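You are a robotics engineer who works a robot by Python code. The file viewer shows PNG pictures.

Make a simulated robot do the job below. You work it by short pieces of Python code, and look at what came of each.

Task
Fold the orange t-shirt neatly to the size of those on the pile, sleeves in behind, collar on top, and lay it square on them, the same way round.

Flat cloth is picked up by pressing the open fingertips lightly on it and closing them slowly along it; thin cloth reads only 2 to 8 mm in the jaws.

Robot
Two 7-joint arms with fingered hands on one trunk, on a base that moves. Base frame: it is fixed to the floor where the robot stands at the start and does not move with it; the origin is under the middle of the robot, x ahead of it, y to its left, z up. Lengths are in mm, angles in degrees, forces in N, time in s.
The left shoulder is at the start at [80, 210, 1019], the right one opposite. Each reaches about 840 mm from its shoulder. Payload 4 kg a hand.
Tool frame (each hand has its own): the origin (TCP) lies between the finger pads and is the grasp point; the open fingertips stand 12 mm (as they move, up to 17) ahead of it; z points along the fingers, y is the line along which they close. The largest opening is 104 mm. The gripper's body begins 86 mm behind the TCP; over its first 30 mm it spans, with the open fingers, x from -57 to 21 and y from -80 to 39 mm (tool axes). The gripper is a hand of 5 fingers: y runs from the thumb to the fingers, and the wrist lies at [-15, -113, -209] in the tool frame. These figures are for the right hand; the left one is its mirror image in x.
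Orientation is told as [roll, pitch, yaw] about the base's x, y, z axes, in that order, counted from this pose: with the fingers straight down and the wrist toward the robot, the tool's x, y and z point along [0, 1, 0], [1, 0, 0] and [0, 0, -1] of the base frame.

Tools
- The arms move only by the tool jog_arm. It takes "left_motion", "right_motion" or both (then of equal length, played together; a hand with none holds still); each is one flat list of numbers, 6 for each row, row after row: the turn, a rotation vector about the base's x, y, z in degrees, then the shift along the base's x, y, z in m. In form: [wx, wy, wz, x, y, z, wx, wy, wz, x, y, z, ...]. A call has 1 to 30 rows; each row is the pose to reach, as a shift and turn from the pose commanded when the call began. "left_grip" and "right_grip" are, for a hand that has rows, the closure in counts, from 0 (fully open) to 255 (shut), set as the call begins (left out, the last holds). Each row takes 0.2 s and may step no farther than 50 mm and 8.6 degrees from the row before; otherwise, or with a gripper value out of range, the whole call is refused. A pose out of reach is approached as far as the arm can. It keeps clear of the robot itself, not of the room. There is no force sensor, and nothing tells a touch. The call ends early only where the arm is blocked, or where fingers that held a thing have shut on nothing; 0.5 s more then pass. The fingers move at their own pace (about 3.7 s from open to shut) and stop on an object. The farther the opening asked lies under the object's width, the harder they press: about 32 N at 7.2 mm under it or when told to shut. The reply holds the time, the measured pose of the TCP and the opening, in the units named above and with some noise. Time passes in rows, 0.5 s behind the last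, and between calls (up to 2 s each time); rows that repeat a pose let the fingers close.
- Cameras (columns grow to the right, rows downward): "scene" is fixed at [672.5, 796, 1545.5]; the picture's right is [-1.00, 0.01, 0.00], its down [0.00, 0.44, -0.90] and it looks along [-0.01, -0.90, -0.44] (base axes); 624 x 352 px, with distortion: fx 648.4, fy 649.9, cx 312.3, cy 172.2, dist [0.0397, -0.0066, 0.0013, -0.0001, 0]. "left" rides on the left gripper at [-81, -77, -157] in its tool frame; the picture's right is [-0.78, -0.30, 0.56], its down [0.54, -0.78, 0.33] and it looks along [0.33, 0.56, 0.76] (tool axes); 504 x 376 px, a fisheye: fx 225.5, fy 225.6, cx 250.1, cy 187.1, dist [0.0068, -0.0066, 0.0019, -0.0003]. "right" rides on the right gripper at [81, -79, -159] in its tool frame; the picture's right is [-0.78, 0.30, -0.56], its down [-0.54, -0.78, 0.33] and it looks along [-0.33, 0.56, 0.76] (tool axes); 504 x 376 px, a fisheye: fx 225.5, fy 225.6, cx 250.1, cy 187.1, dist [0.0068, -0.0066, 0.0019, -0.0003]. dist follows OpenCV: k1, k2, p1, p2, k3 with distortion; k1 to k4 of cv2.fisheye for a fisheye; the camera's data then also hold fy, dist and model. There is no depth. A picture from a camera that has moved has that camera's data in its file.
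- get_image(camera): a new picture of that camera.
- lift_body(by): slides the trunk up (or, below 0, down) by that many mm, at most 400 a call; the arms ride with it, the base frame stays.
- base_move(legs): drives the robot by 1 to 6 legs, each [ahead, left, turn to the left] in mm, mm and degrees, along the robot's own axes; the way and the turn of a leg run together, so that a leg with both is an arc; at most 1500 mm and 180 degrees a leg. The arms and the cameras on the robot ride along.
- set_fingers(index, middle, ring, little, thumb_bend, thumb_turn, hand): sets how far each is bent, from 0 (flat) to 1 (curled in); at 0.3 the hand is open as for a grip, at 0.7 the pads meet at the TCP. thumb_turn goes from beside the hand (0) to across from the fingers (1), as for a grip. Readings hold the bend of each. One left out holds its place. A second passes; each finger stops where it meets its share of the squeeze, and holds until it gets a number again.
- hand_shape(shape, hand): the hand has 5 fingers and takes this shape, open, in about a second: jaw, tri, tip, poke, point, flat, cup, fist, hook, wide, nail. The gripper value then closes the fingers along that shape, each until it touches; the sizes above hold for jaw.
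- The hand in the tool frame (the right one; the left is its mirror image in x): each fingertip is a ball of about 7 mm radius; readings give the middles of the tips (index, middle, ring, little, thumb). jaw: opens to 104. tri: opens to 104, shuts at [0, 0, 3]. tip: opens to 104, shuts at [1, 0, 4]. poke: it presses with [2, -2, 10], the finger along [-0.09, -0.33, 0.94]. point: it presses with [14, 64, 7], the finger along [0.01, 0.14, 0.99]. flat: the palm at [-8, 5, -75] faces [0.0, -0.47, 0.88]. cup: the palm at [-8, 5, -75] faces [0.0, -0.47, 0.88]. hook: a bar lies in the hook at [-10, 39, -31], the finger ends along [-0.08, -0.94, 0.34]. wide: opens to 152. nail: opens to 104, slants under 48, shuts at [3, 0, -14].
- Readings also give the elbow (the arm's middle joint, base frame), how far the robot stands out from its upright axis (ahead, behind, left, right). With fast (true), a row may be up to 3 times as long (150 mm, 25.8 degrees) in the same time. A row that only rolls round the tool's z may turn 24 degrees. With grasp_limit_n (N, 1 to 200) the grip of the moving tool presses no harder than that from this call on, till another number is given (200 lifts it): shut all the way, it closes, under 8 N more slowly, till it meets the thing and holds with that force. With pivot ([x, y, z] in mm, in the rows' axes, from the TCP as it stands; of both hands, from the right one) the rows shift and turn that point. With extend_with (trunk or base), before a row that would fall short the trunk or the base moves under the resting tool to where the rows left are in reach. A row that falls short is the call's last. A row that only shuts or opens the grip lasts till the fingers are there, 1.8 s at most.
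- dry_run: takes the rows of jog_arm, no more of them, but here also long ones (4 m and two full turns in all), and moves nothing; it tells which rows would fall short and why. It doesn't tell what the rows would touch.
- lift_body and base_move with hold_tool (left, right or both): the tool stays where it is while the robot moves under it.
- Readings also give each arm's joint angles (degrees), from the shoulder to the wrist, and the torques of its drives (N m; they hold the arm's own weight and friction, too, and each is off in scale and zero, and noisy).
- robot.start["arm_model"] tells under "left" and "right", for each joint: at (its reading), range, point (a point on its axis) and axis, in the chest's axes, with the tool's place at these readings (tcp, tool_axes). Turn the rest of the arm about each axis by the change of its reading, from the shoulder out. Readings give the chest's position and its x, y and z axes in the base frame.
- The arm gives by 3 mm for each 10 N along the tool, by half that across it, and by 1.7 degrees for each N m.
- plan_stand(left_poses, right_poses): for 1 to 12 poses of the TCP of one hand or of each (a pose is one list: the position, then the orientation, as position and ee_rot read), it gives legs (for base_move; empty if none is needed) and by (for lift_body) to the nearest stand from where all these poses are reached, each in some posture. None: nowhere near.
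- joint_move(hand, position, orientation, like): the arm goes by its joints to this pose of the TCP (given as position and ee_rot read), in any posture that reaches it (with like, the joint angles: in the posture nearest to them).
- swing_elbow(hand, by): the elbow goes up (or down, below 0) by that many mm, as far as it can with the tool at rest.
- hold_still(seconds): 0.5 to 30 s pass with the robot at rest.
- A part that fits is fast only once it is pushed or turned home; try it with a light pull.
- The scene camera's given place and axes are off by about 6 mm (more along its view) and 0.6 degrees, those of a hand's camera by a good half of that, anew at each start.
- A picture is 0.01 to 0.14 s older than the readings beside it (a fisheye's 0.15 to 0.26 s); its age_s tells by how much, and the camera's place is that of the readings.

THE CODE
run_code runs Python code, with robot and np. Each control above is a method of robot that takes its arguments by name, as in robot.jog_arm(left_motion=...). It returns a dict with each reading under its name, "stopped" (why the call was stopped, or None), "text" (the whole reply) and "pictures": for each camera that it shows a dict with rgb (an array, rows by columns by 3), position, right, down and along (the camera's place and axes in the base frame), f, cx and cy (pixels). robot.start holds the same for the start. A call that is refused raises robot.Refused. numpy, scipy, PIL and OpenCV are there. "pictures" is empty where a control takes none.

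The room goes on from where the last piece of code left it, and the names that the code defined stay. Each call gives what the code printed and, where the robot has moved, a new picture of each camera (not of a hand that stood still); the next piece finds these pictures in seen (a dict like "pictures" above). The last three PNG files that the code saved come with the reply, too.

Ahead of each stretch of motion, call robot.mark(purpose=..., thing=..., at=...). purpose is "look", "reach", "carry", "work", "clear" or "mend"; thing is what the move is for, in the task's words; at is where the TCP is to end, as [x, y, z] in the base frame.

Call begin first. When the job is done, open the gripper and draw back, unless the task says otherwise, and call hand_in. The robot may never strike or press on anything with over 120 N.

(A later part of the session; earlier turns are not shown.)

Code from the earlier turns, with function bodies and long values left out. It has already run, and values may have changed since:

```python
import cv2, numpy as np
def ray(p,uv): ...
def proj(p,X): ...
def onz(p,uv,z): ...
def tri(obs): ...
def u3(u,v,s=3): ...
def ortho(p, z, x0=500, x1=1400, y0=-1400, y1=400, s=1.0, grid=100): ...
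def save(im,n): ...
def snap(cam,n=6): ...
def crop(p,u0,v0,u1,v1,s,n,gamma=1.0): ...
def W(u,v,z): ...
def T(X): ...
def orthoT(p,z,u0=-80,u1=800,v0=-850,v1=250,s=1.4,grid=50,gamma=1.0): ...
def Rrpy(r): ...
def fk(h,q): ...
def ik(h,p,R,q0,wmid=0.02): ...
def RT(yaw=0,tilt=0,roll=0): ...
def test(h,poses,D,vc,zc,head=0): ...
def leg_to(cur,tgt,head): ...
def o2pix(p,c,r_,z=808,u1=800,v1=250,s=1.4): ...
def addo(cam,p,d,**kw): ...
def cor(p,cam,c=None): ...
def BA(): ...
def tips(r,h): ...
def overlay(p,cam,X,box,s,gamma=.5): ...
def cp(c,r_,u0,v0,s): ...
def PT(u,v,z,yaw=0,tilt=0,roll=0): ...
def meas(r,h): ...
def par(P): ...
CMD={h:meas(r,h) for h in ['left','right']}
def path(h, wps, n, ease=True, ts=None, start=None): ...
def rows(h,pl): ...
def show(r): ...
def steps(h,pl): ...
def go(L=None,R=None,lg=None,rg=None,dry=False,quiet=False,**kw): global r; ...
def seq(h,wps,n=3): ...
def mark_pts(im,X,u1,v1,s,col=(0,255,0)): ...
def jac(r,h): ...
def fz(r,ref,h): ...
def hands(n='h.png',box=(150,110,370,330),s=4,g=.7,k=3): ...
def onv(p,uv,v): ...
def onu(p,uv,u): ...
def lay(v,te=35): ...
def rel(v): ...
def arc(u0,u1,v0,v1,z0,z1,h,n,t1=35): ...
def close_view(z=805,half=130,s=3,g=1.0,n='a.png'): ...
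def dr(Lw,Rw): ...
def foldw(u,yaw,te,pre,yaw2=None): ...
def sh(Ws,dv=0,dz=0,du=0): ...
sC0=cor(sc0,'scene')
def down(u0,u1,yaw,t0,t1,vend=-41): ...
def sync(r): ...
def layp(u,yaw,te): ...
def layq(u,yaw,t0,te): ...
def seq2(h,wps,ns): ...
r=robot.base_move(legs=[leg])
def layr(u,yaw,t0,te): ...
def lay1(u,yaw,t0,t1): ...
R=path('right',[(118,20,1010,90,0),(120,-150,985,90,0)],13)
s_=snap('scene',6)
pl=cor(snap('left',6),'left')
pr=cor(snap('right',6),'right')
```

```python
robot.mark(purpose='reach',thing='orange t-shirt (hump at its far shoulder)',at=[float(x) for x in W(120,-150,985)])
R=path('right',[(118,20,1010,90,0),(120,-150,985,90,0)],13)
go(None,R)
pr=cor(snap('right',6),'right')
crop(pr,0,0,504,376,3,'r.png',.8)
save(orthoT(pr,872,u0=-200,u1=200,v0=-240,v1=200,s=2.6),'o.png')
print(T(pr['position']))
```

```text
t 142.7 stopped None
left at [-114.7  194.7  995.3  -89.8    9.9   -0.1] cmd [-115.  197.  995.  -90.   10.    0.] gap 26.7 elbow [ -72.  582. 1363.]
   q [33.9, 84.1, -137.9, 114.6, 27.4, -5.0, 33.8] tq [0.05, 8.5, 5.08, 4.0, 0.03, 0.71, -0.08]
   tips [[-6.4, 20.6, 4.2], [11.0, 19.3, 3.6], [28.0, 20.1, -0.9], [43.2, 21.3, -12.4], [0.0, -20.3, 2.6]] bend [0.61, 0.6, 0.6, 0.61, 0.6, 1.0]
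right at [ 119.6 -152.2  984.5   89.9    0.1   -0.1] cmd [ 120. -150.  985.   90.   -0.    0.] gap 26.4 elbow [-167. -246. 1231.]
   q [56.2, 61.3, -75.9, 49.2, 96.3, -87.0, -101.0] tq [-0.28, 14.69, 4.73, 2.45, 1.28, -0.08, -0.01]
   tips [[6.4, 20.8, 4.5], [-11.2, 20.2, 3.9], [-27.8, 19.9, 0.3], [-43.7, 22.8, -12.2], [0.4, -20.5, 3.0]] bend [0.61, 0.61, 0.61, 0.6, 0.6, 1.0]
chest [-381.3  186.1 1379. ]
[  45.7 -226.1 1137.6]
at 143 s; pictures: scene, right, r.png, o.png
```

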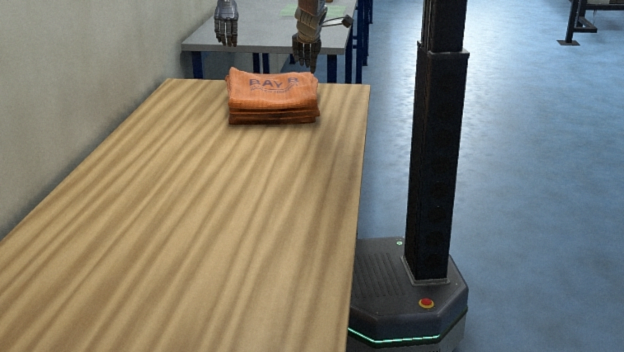

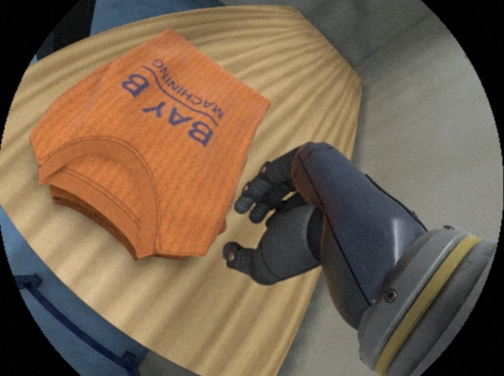

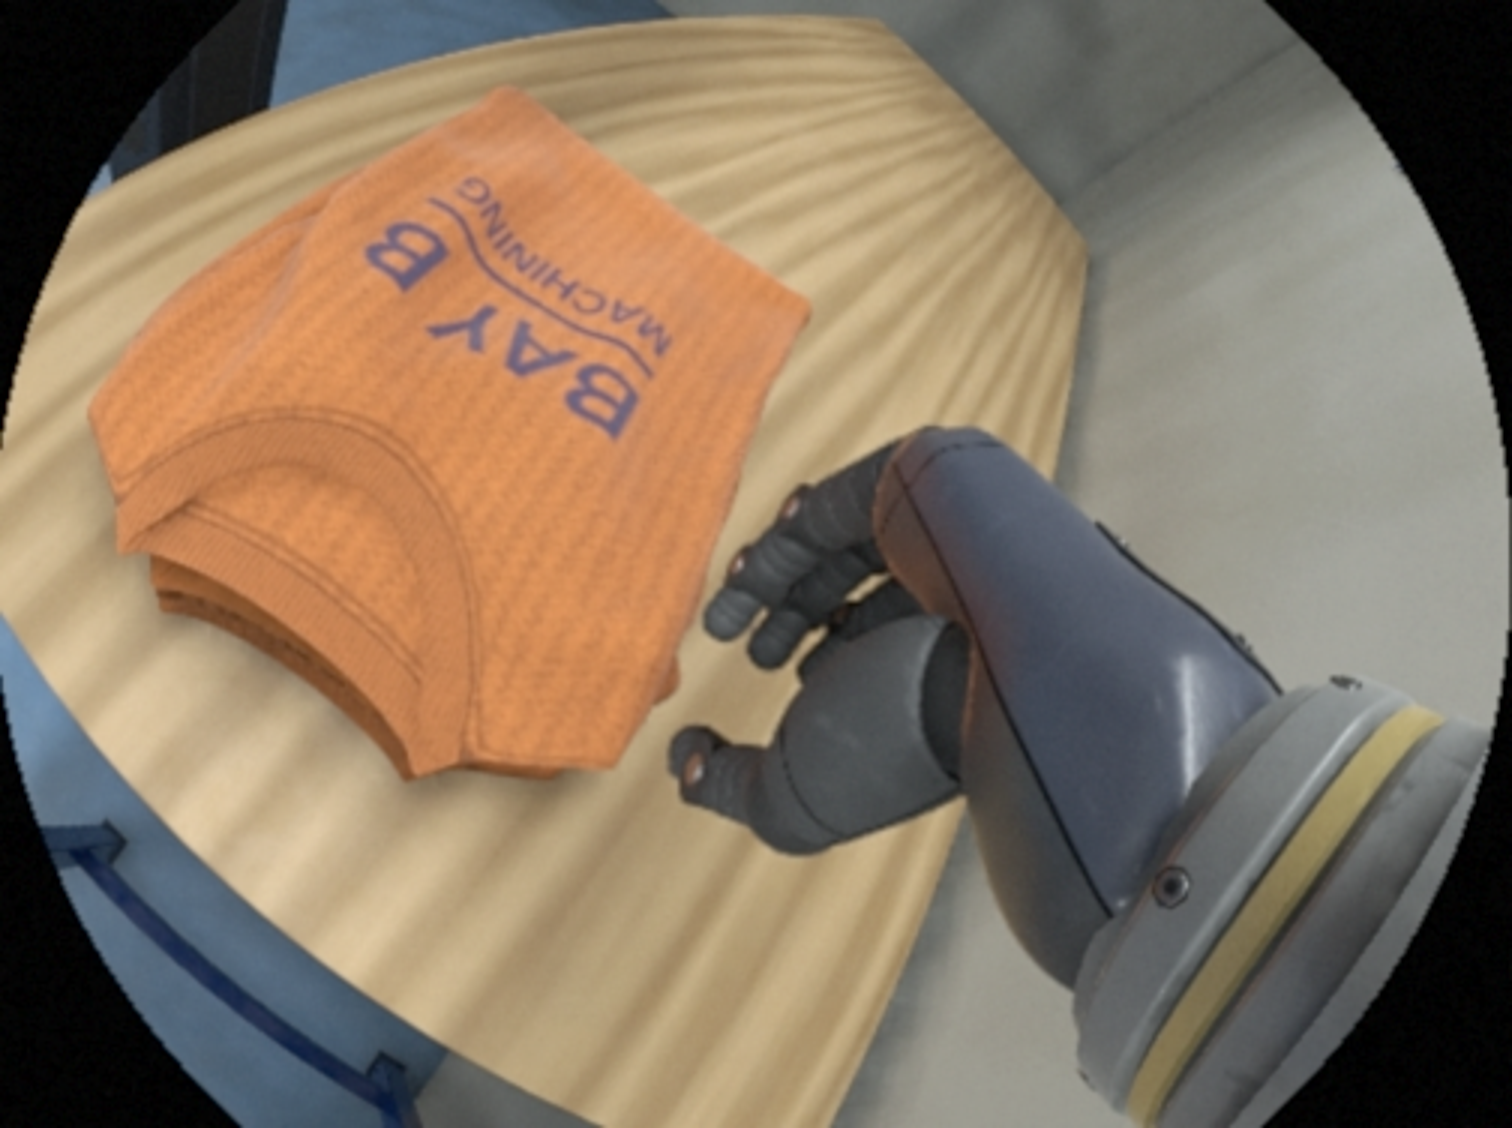

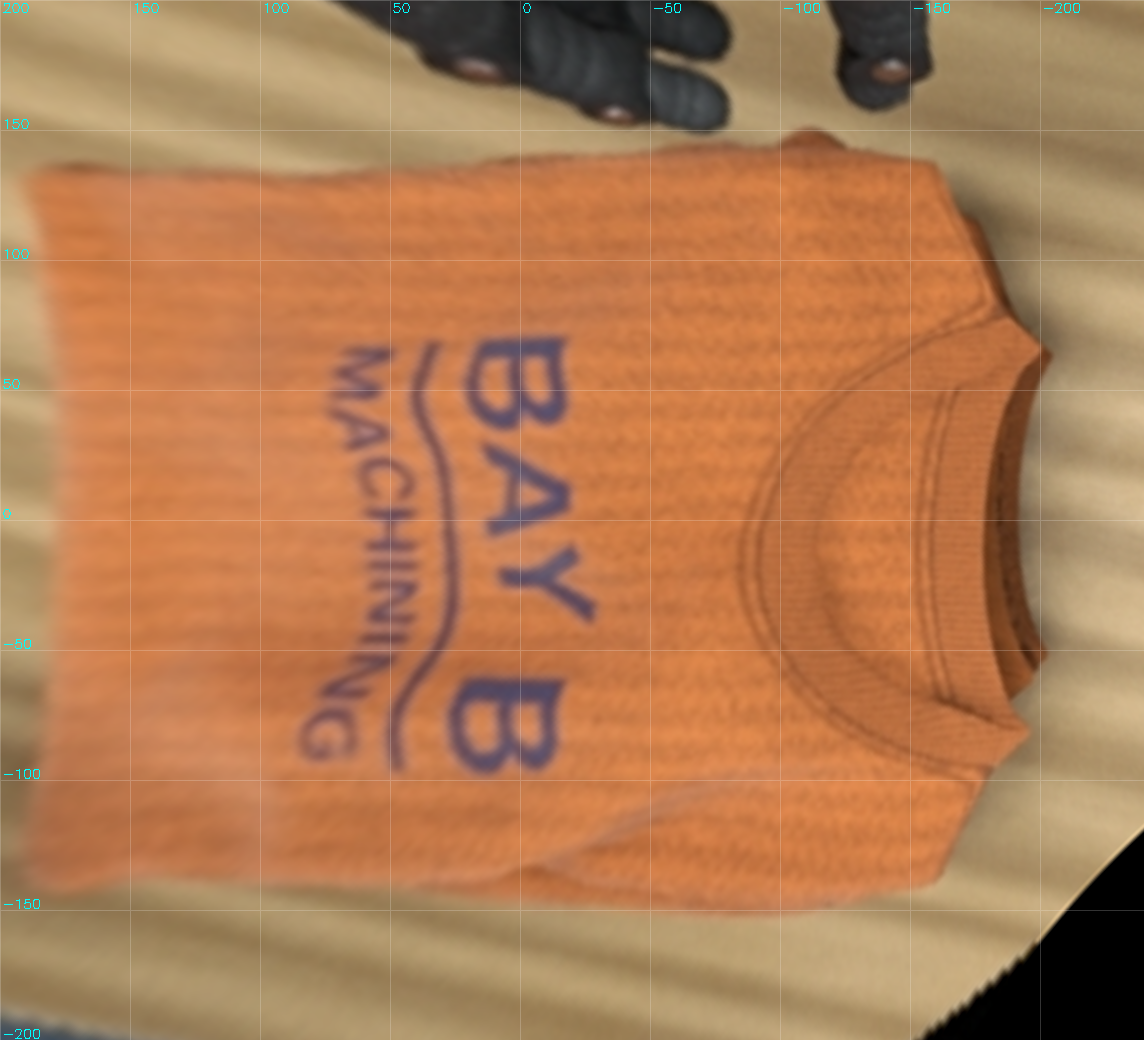

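```python
s_=snap('scene',10)
try:
    sc=cor(s_,'scene')
except Exception as e:
    print('cor scene',e); sc=dict(sC0); sc['rgb']=s_['rgb']
print(T(sc['position']),T(sC0['position']))
crop(sc,215,55,330,130,12,'sc.png',.8)
pl=cor(snap('left',10),'left');pr=cor(snap('right',10),'right')
crop(pl,200,100,340,260,8,'l.png',1.0)
crop(pr,20,20,280,270,5,'r.png',1.0)
```

```text
[  57.1 2023.8 1544. ] [  57.1 2023.8 1544. ]
at 143 s; pictures: sc.png, l.png, r.png
```

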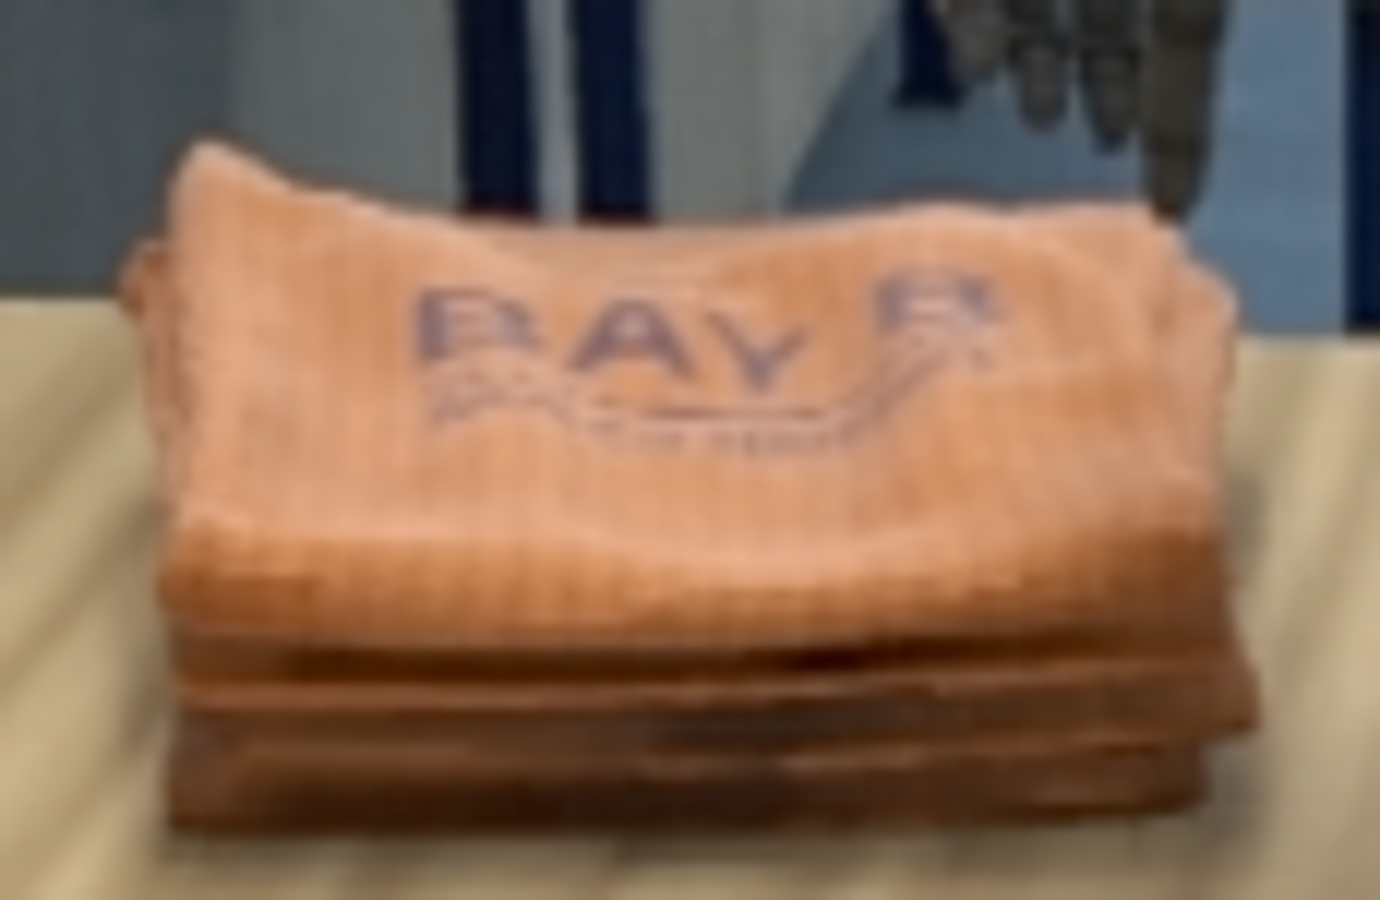

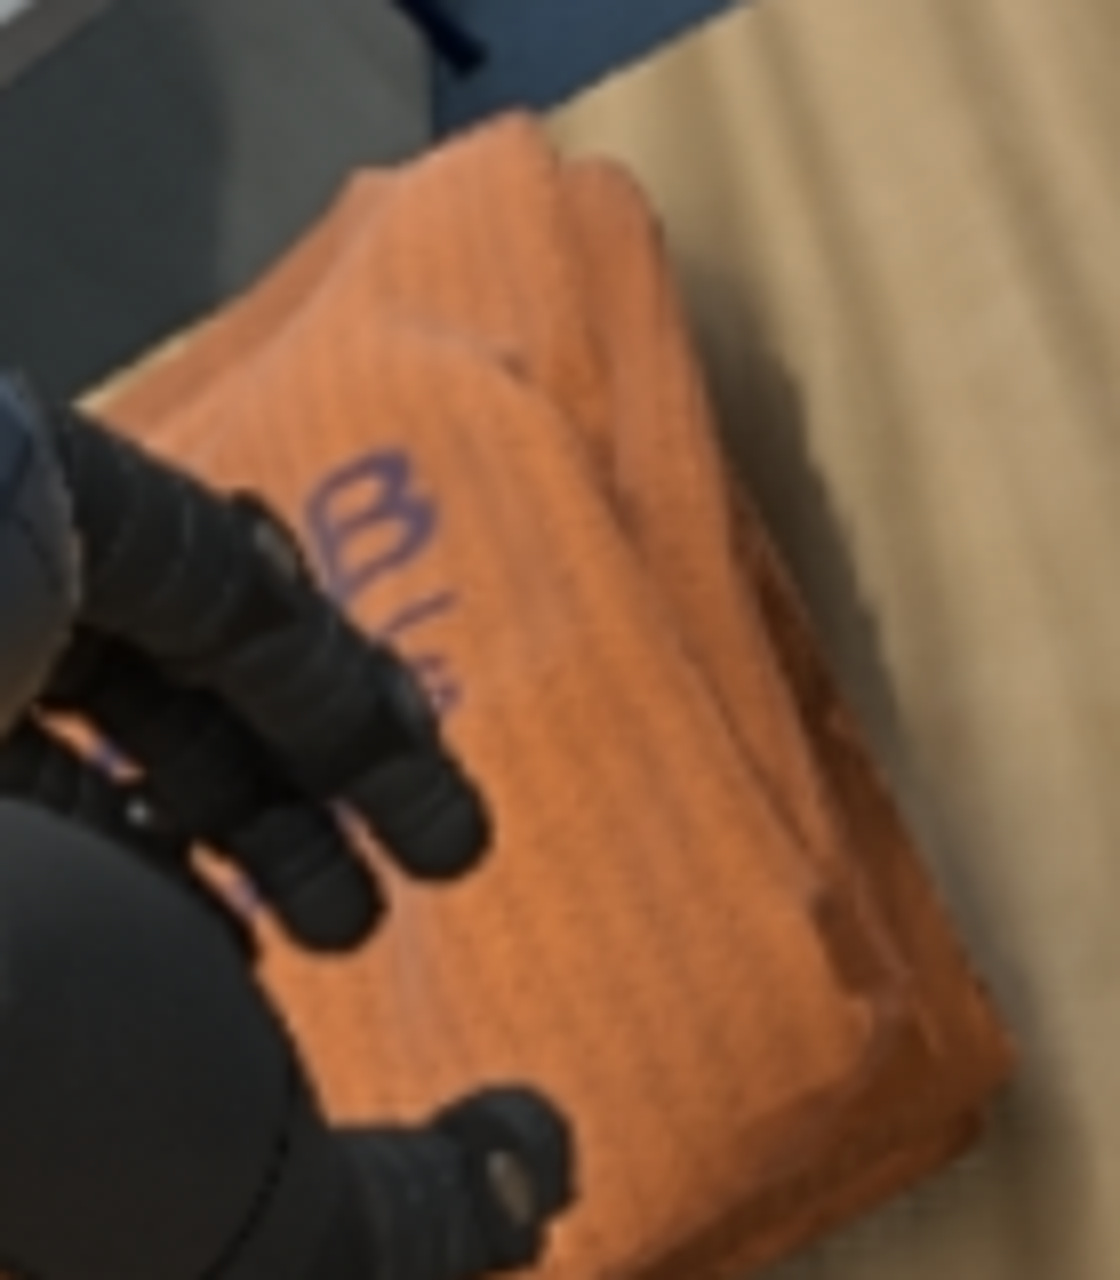

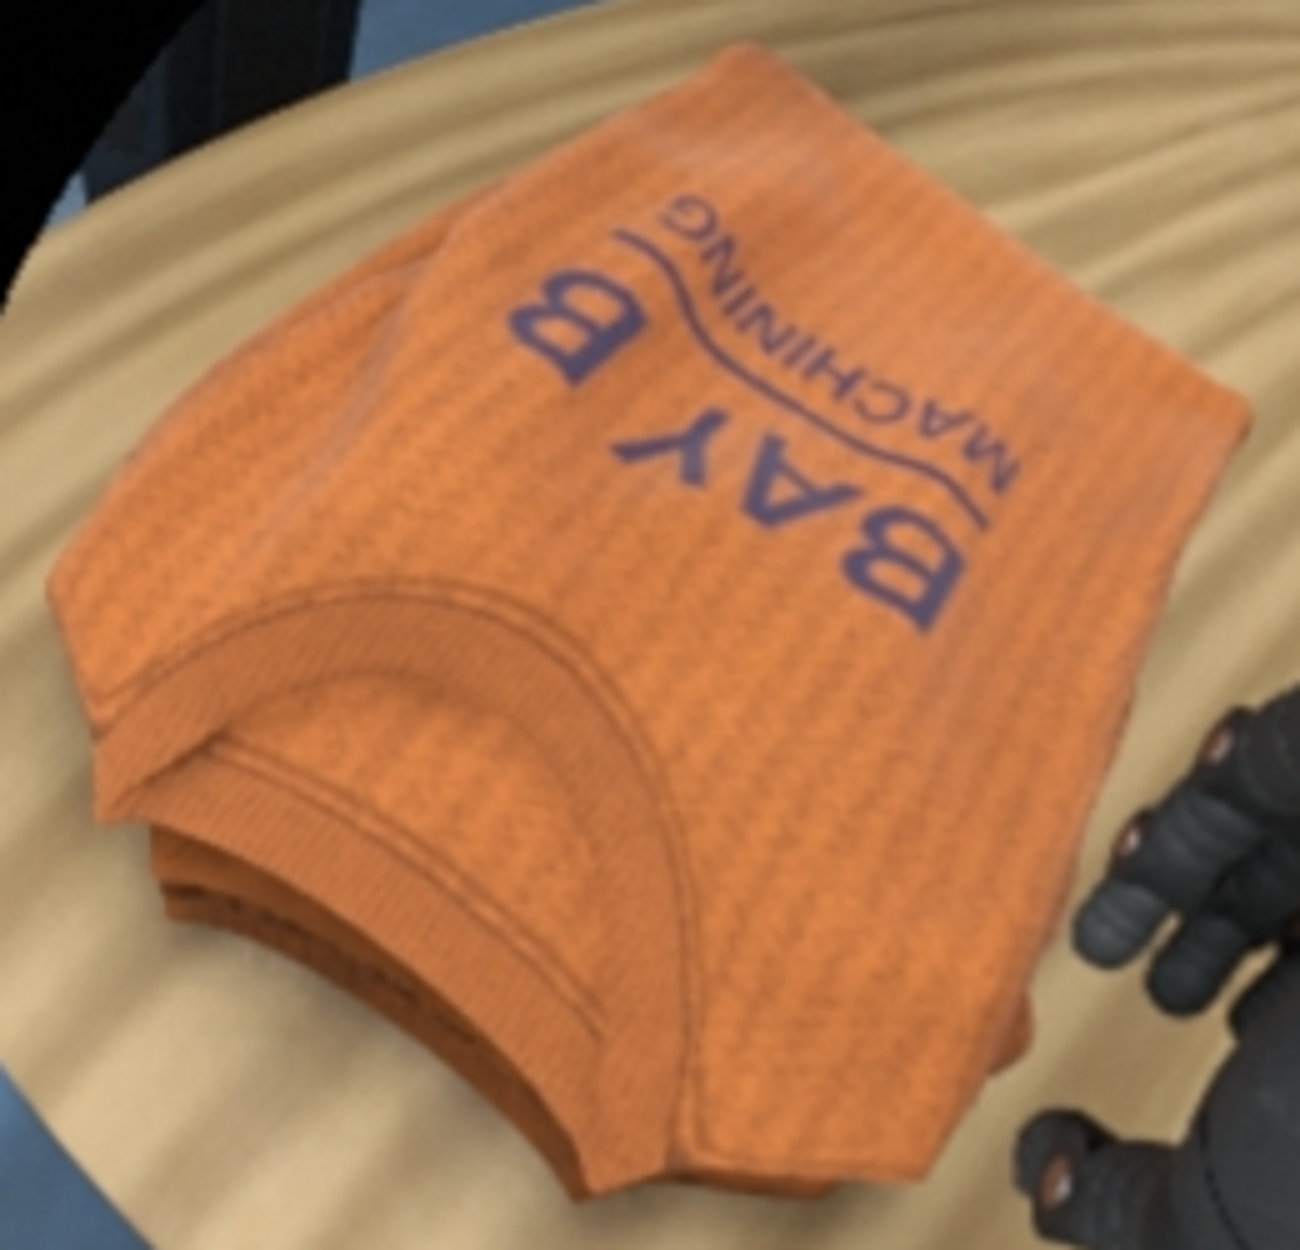

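```python
S=lambda c,r_:(sc,cp(c,r_,215,55,12))
Lc=lambda c,r_:(pl,cp(c,r_,200,100,8))
Rc=lambda c,r_:(pr,cp(c,r_,20,20,5))
pts={'near shoulder':[S(1140,208),Lc(525,112),Rc(48,590)],
'near collar tip':[S(940,205),Lc(355,175),Rc(100,822)],
'far shoulder':[S(205,140),Rc(925,1182)],
'far bulge':[S(122,280),Rc(1032,1035)],
'near lower bulge':[S(1238,305),Lc(655,210)],
'B1 top-left':[S(415,290),Rc(928,630)],
'B2 top-left':[S(875,280),Rc(578,388)],
'rule near end':[Lc(455,597),Rc(615,235)],
'Y foot':[S(760,395),Rc(718,410)],
'A top':[S(630,297),Rc(765,527)],
'far fold corner':[S(165,570),Rc(1252,415)],
'near fold corner':[S(1205,500),Lc(870,1040),Rc(735,45)],
}
for k,o in pts.items():
    X,e=tri(o);print(k,T(X).round(),e)
```

```text
near shoulder [-142. -159.  863.] [3.0, 3.0, 0.2]
near collar tip [ -86. -194.  858.] [1.9, 0.7, 1.4]
far shoulder [ 130. -165.  892.] [1.2, 1.2]
far bulge [ 152. -108.  869.] [0.4, 0.4]
near lower bulge [-162.  -82.  860.] [0.6, 0.6]
B1 top-left [ 69. -29. 889.] [0.6, 0.6]
B2 top-left [-55. -28. 888.] [0.7, 0.7]
rule near end [-86.  29. 889.] [0.2, 0.2]
Y foot [-23.  10. 869.] [0.9, 0.9]
A top [ 13. -29. 885.] [1.4, 1.4]
far fold corner [133. 169. 882.] [0.9, 0.9]
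near fold corner [-130.  164.  886.] [4.2, 4.0, 4.0]
at 143 s; pictures: none, as the robot has not moved
```

```python
print('far push');dr(None,[(185,-129,900,90,0),(185,-129,866,90,0),(147,-129,866,90,0),(160,-129,915,90,0)])
for yaw,tilt in [(0,10),(0,0),(10,15)]:
    print('right near',yaw,tilt);dr(None,[(0,-90,960,45,0),(-230,-65,930,yaw,tilt),(-230,-65,855,yaw,tilt),(-195,-65,860,yaw,tilt)])
for yaw,tilt in [(0,10),(0,0),(-15,10)]:
    print('left near',yaw,tilt);dr([(-160,100,960,-45,0),(-230,-85,930,yaw,tilt),(-230,-85,855,yaw,tilt),(-195,-85,860,yaw,tilt)],None)
print([(j['range']) for j in robot.start['arm_model']['right']['joints']] if 'joints' in robot.start['arm_model']['right'] else robot.start['arm_model']['right'])
```

```text
far push
right hand would fall short: row 1, 2 (row 1: joint 4 at its end (1 is at the shoulder); short by 12.0 mm and 0.0 degrees; another posture of the arm reaches the last pose; with extend_with the robot looks for a place from which the rows are in reach)
right near 0 10
every row is in reach
right near 0 0
every row is in reach
right near 10 15
every row is in reach
left near 0 10
every row is in reach
left near 0 0
every row is in reach
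left near -15 10
every row is in reach
{'at': [95.06, 95.97, -39.47, 104.14, 100.96, -100.76, 15.61], 'range': [[-107.0, 107.0], [-66.0, 124.0], [-147.0, 147.0], [2.0, 147.0], [-164.0, 164.0], [-115.0, 115.0], [-172.0, 172.0]], 'point': [[77.5, -208.5, 70.6], [77.7, -208.6, 0.6], [69.7, -297.7, 10.0], [38.5, -506.3, 16.7], [98.6, -461.6, 80.1], [229.3, -407.3, 227.0], [271.6, -407.4, 171.2]], 'axis': [[0.0023, -0.0014, -1.0], [-0.9961, 0.0882, -0.0024], [-0.0879, -0.9906, 0.1052], [-0.7645, 0.1348, 0.6303], [0.6407, 0.2662, 0.7202], [0.2148, -0.9627, 0.1647], [0.6046, -0.0013, -0.7965]], 'slides': [False, False, False, False, False, False, False], 'tcp': [343.5, -392.7, 18.1], 'tool_axes': [[-0.0005, 1.0, -0.0021], [1.0, 0.0005, 0.0035], [0.0035, -0.0021, -1.0]]}
at 143 s; pictures: scene
```

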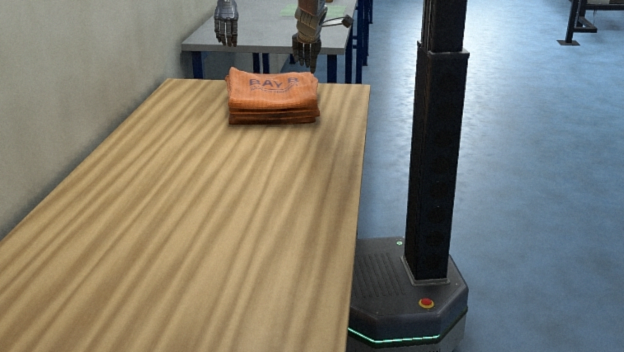

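```python
for yaw,tilt in [(85,-10),(80,-10),(80,-15),(75,-12),(85,-20)]:
    print(yaw,tilt);dr(None,[(170,-132,930,yaw,tilt),(173,-130,863,yaw,tilt),(146,-130,863,yaw,tilt),(152,-130,915,yaw,tilt)])
    p,Rm=PT(173,-130,863,yaw,tilt,0)
    print([T(p+Rm@np.array(t)).round() for t in r['right_fingertips']] if 'right_fingertips' in r else [k for k in r.keys()])
```

```text
85 -10
every row is in reach
[array([ 168., -110.,  855.]), array([ 186., -112.,  856.]), array([ 202., -113.,  859.]), array([ 219., -109.,  871.]), array([ 171., -151.,  864.])]
80 -10
every row is in reach
[array([ 170., -109.,  855.]), array([ 187., -113.,  856.]), array([ 204., -116.,  859.]), array([ 220., -113.,  871.]), array([ 169., -150.,  864.])]
80 -15
every row is in reach
[array([ 170., -110.,  853.]), array([ 187., -114.,  854.]), array([ 204., -116.,  858.]), array([ 220., -113.,  869.]), array([ 169., -150.,  865.])]
75 -12
every row is in reach
[array([ 172., -110.,  854.]), array([ 189., -115.,  855.]), array([ 205., -118.,  859.]), array([ 222., -117.,  870.]), array([ 167., -150.,  864.])]
85 -20
every row is in reach
[array([ 168., -112.,  852.]), array([ 186., -113.,  852.]), array([ 202., -114.,  856.]), array([ 219., -108.,  867.]), array([ 171., -150.,  867.])]
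at 143 s; pictures: scene
```

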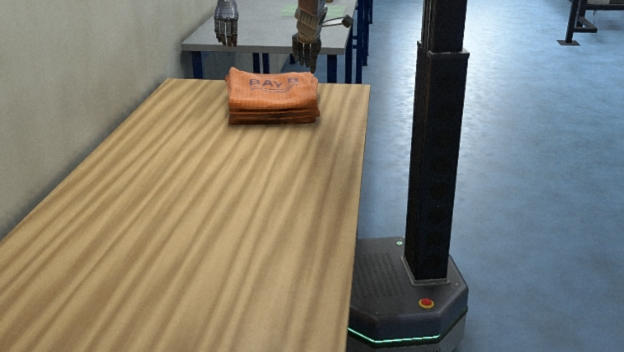

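```python
robot.mark(purpose='reach',thing='orange t-shirt (corner that bulges on the far side)',at=[float(x) for x in W(172,-135,869)])
R=path('right',[(166,-139,925,86,-8),(172,-135,869,85,-10)],8)
go(None,R)
ref=r
pr=cor(snap('right',6),'right')
crop(pr,120,100,340,320,5,'r.png',.8)
crop(snap('scene',6),205,45,335,130,10,'sc.png',.8)
```

```text
t 144.9 stopped None
left at [-114.7  195.   995.4  -89.8    9.9   -0.1] cmd [-115.  197.  995.  -90.   10.    0.] gap 26.7 elbow [ -72.  583. 1363.]
   q [33.9, 83.8, -138.0, 114.5, 27.3, -5.0, 33.7] tq [0.14, 8.43, 4.94, 4.02, 0.08, 0.73, -0.05]
   tips [[-6.4, 20.6, 4.2], [11.0, 19.3, 3.6], [28.0, 20.1, -0.9], [43.2, 21.3, -12.4], [0.0, -20.3, 2.6]] bend [0.61, 0.6, 0.6, 0.61, 0.6, 1.0]
right at [ 171.9 -136.3  868.3   85.1   -9.9    0.1] cmd [ 172. -135.  869.   85.  -10.   -0.] gap 26.4 elbow [ -93. -167. 1219.]
   q [31.8, 58.5, -73.5, 15.9, 93.8, -70.9, -109.8] tq [0.04, 16.21, 1.79, 2.31, 0.84, -0.16, 0.0]
   tips [[6.4, 20.8, 4.5], [-11.2, 20.2, 3.9], [-27.8, 19.9, 0.3], [-43.7, 22.8, -12.2], [0.4, -20.5, 3.0]] bend [0.61, 0.61, 0.61, 0.6, 0.6, 1.0]
chest [-381.1  186.4 1380.4]
at 145 s; pictures: scene, right, r.png, sc.png
```

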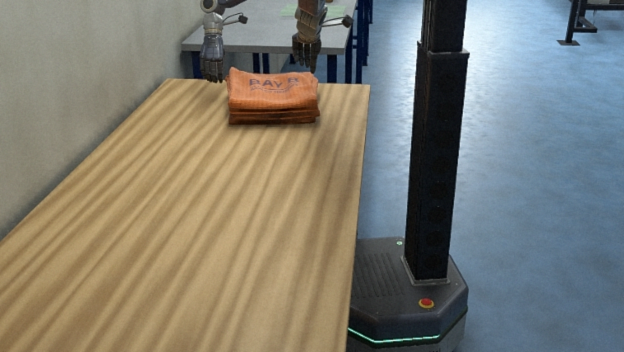

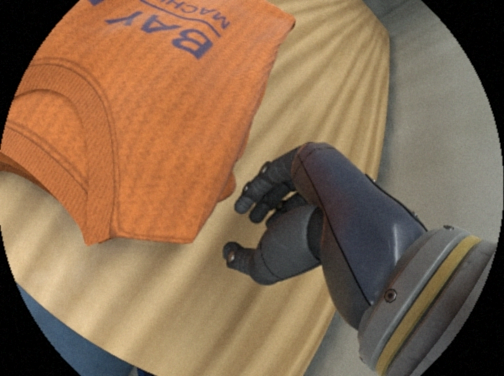

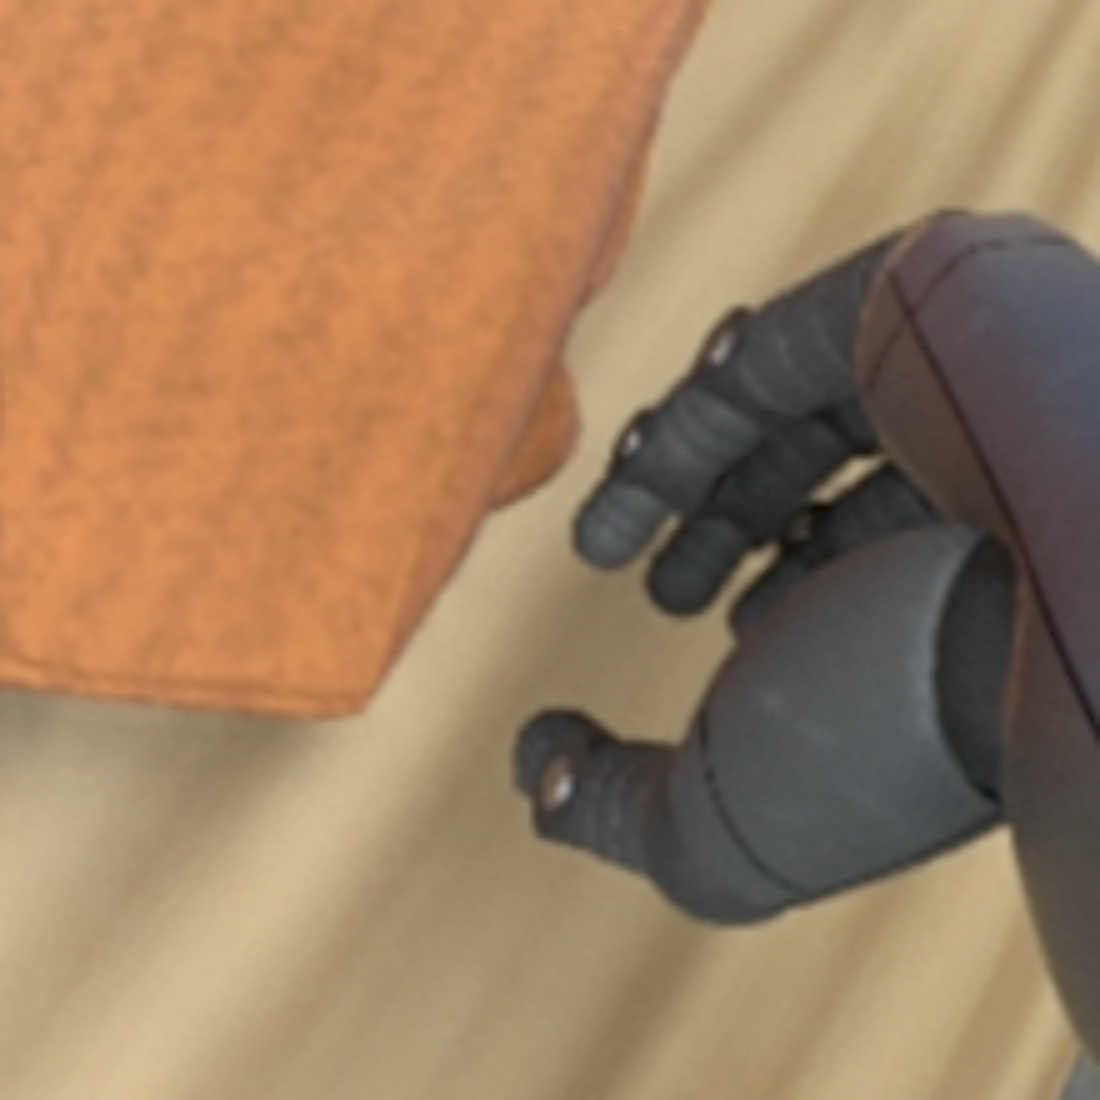

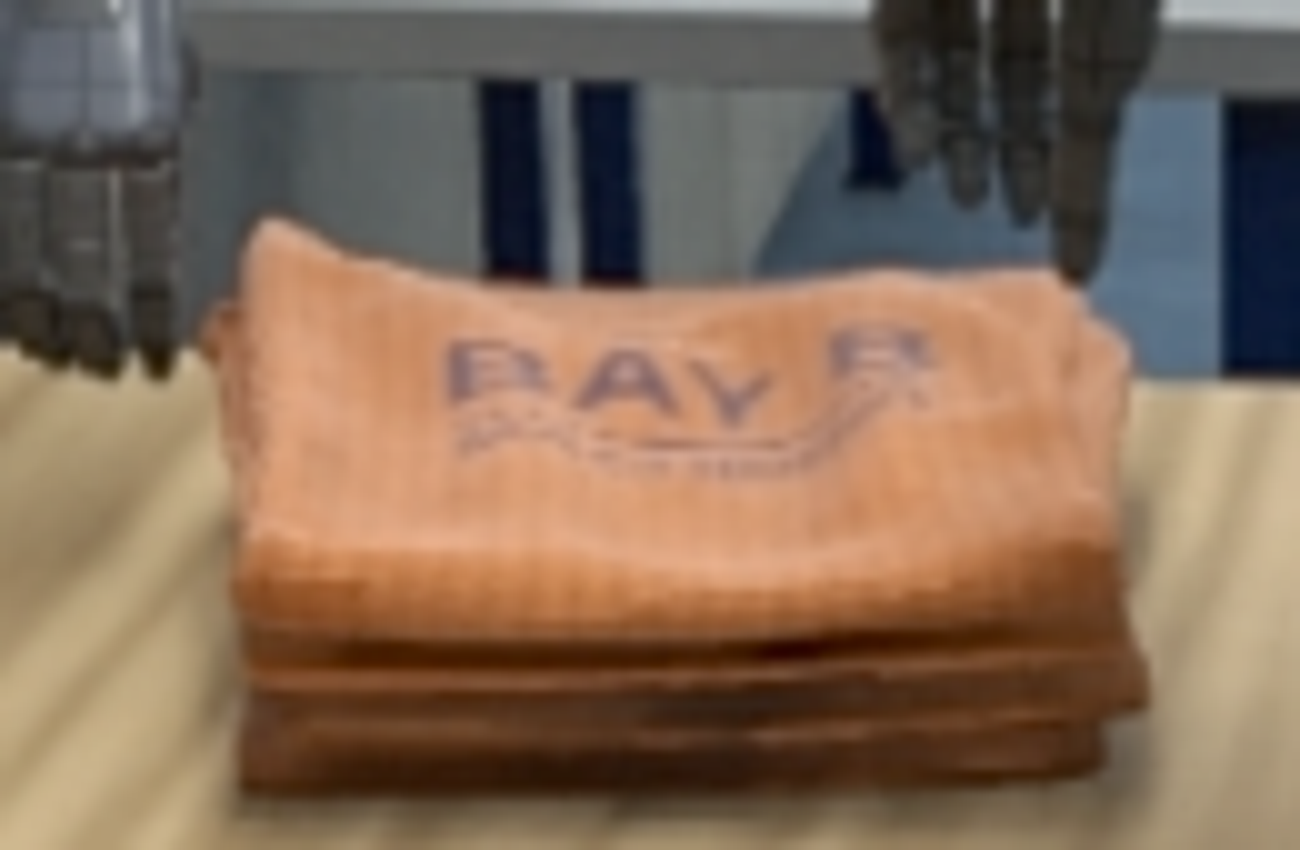

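```python
robot.mark(purpose='work',thing='orange t-shirt (tuck the far corner in)',at=[float(x) for x in W(144,-130,870)])
R=path('right',[(144,-130,870,85,-10)],6)
go(None,R,quiet=True)
p1=snap('right',4);s1=snap('scene',4)
robot.mark(purpose='reach',thing='orange t-shirt (raised far shoulder)',at=[float(x) for x in W(100,-125,925)])
R=path('right',[(156,-130,882,85,-9),(146,-128,918,85,-4),(100,-125,925,85,0)],8)
go(None,R)
pr=cor(snap('right',6),'right')
crop(p1,120,100,340,320,4,'r1.png',.8)
crop(pr,0,20,340,320,4,'r.png',.8)
crop(snap('scene',6),205,45,335,130,10,'sc.png',.8)
```

```text
t 148.8 stopped None
left at [-114.7  195.1  995.2  -89.8    9.9   -0.1] cmd [-115.  197.  995.  -90.   10.    0.] gap 26.7 elbow [ -72.  583. 1363.]
   q [33.9, 84.1, -137.9, 114.6, 27.4, -4.9, 33.8] tq [0.58, 8.0, 4.66, 4.39, -0.08, 0.6, -0.13]
   tips [[-6.4, 20.6, 4.2], [11.0, 19.3, 3.6], [28.0, 20.1, -0.9], [43.2, 21.3, -12.4], [0.0, -20.3, 2.6]] bend [0.61, 0.6, 0.6, 0.61, 0.6, 1.0]
right at [  98.9 -126.4  924.5   85.1   -0.     0.1] cmd [ 100. -125.  925.   85.   -0.    0.] gap 26.4 elbow [-192. -236. 1198.]
   q [59.8, 53.5, -80.0, 53.2, 92.6, -78.1, -98.1] tq [-0.49, 14.16, 4.54, 2.6, 1.35, -0.16, -0.01]
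   tips [[5.7, 19.9, 3.1], [-11.2, 20.2, 3.9], [-27.8, 19.9, 0.3], [-43.7, 22.8, -12.2], [0.4, -20.5, 3.0]] bend [0.61, 0.61, 0.61, 0.6, 0.6, 1.0]
chest [-381.3  186.2 1379. ]
at 149 s; pictures: scene, right, r1.png, r.png, sc.png
```

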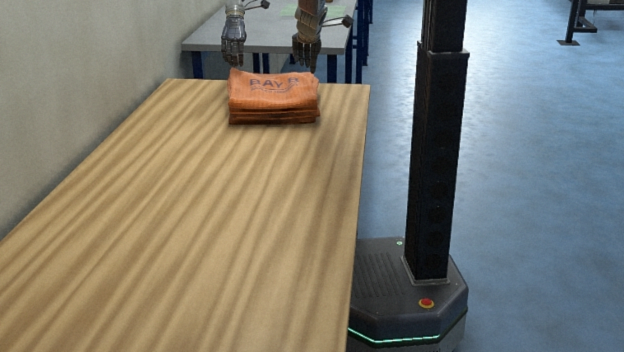

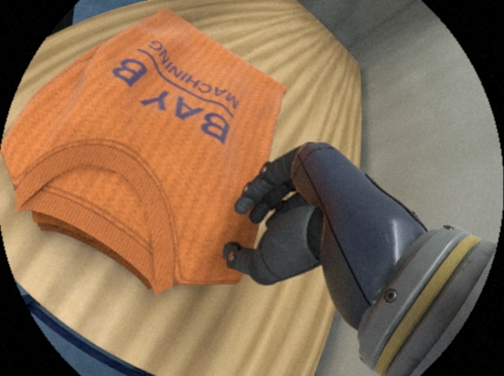

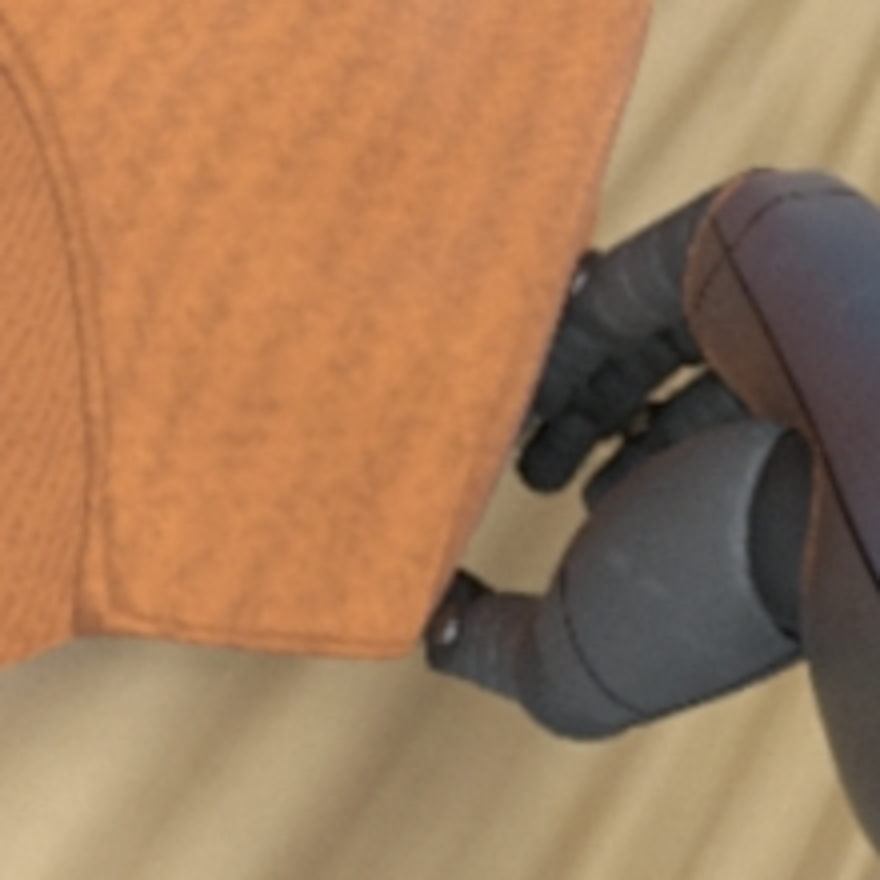

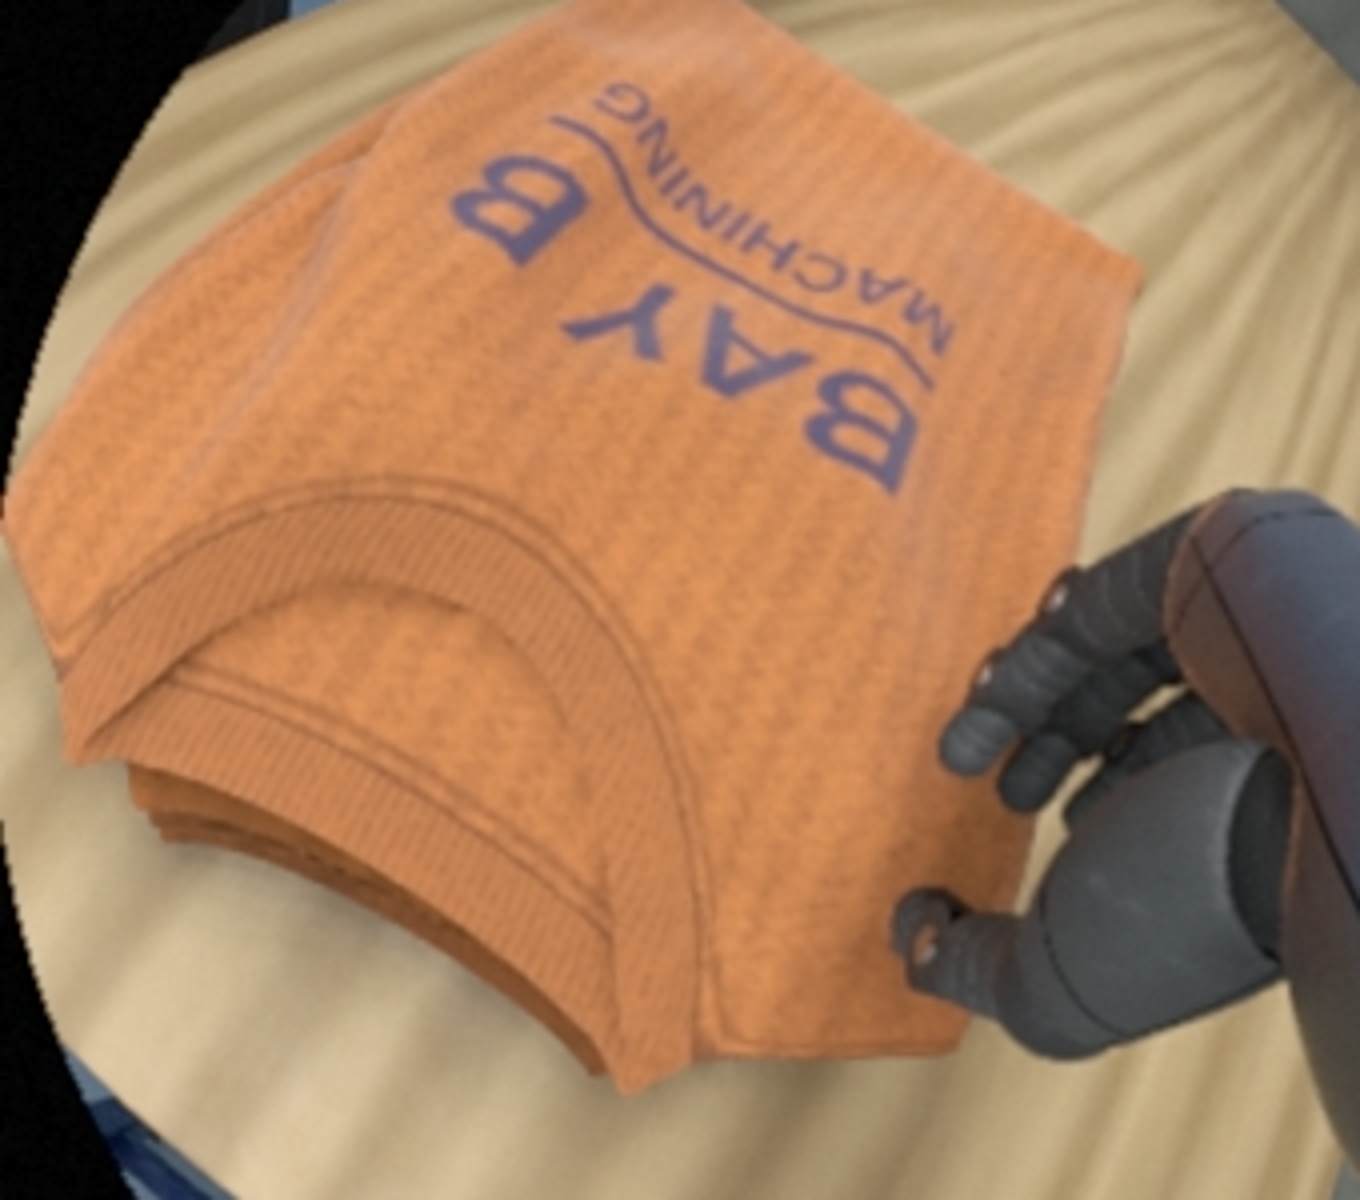

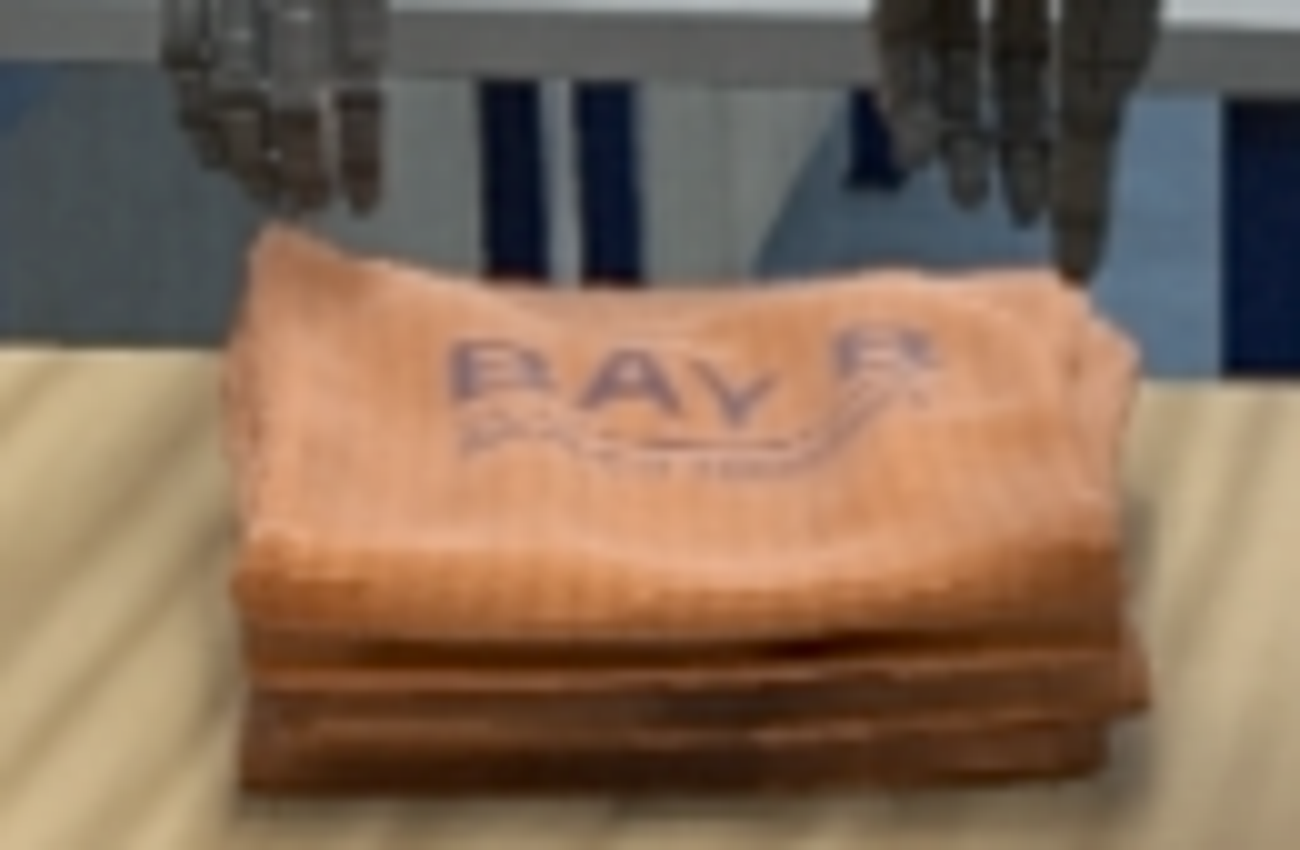

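```python
ref=r
robot.mark(purpose='work',thing='orange t-shirt (pat the far shoulder flat)',at=[float(x) for x in W(100,-125,873)])
go(None,path('right',[(100,-125,873,85,0)],6),quiet=True)
print(par(meas(r,'right')).round(1),fz(r,ref,'right'))
s1=snap('scene',4)
go(None,path('right',[(98,-123,935,83,0)],4))
pr=cor(snap('right',6),'right')
crop(s1,205,45,335,130,8,'s1.png',.8)
crop(pr,0,20,340,320,4,'r.png',.8)
crop(snap('scene',6),205,45,335,130,10,'sc.png',.8)
```

```text
[ 100.  -124.7  877.1   85.1    0.4   -0.1] 9.783062750280717
t 152.6 stopped None
left at [-114.9  195.   995.3  -89.8    9.9   -0.1] cmd [-115.  197.  995.  -90.   10.    0.] gap 26.7 elbow [ -72.  583. 1363.]
   q [33.9, 84.0, -137.9, 114.6, 27.4, -4.9, 33.8] tq [0.03, 8.44, 4.84, 4.18, -0.03, 0.61, -0.08]
   tips [[-6.4, 20.6, 4.2], [11.0, 19.3, 3.6], [28.0, 20.1, -0.9], [43.2, 21.3, -12.4], [0.0, -20.3, 2.6]] bend [0.61, 0.6, 0.6, 0.61, 0.6, 1.0]
right at [  97.2 -124.7  934.9   83.     0.1   -0.3] cmd [  98. -123.  935.   83.   -0.    0.] gap 23.5 elbow [-202. -239. 1197.]
   q [62.1, 53.1, -80.0, 57.2, 91.6, -77.7, -94.5] tq [-0.21, 12.69, 4.36, 2.83, 1.35, -0.07, -0.05]
   tips [[5.2, 18.5, 4.3], [-11.6, 18.5, 4.1], [-28.4, 20.0, -0.1], [-42.3, 21.0, -11.7], [-0.1, -20.3, 3.1]] bend [0.6, 0.61, 0.6, 0.61, 0.61, 1.0]
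chest [-381.4  186.1 1379.3]
at 153 s; pictures: scene, right, s1.png, r.png, sc.png
```

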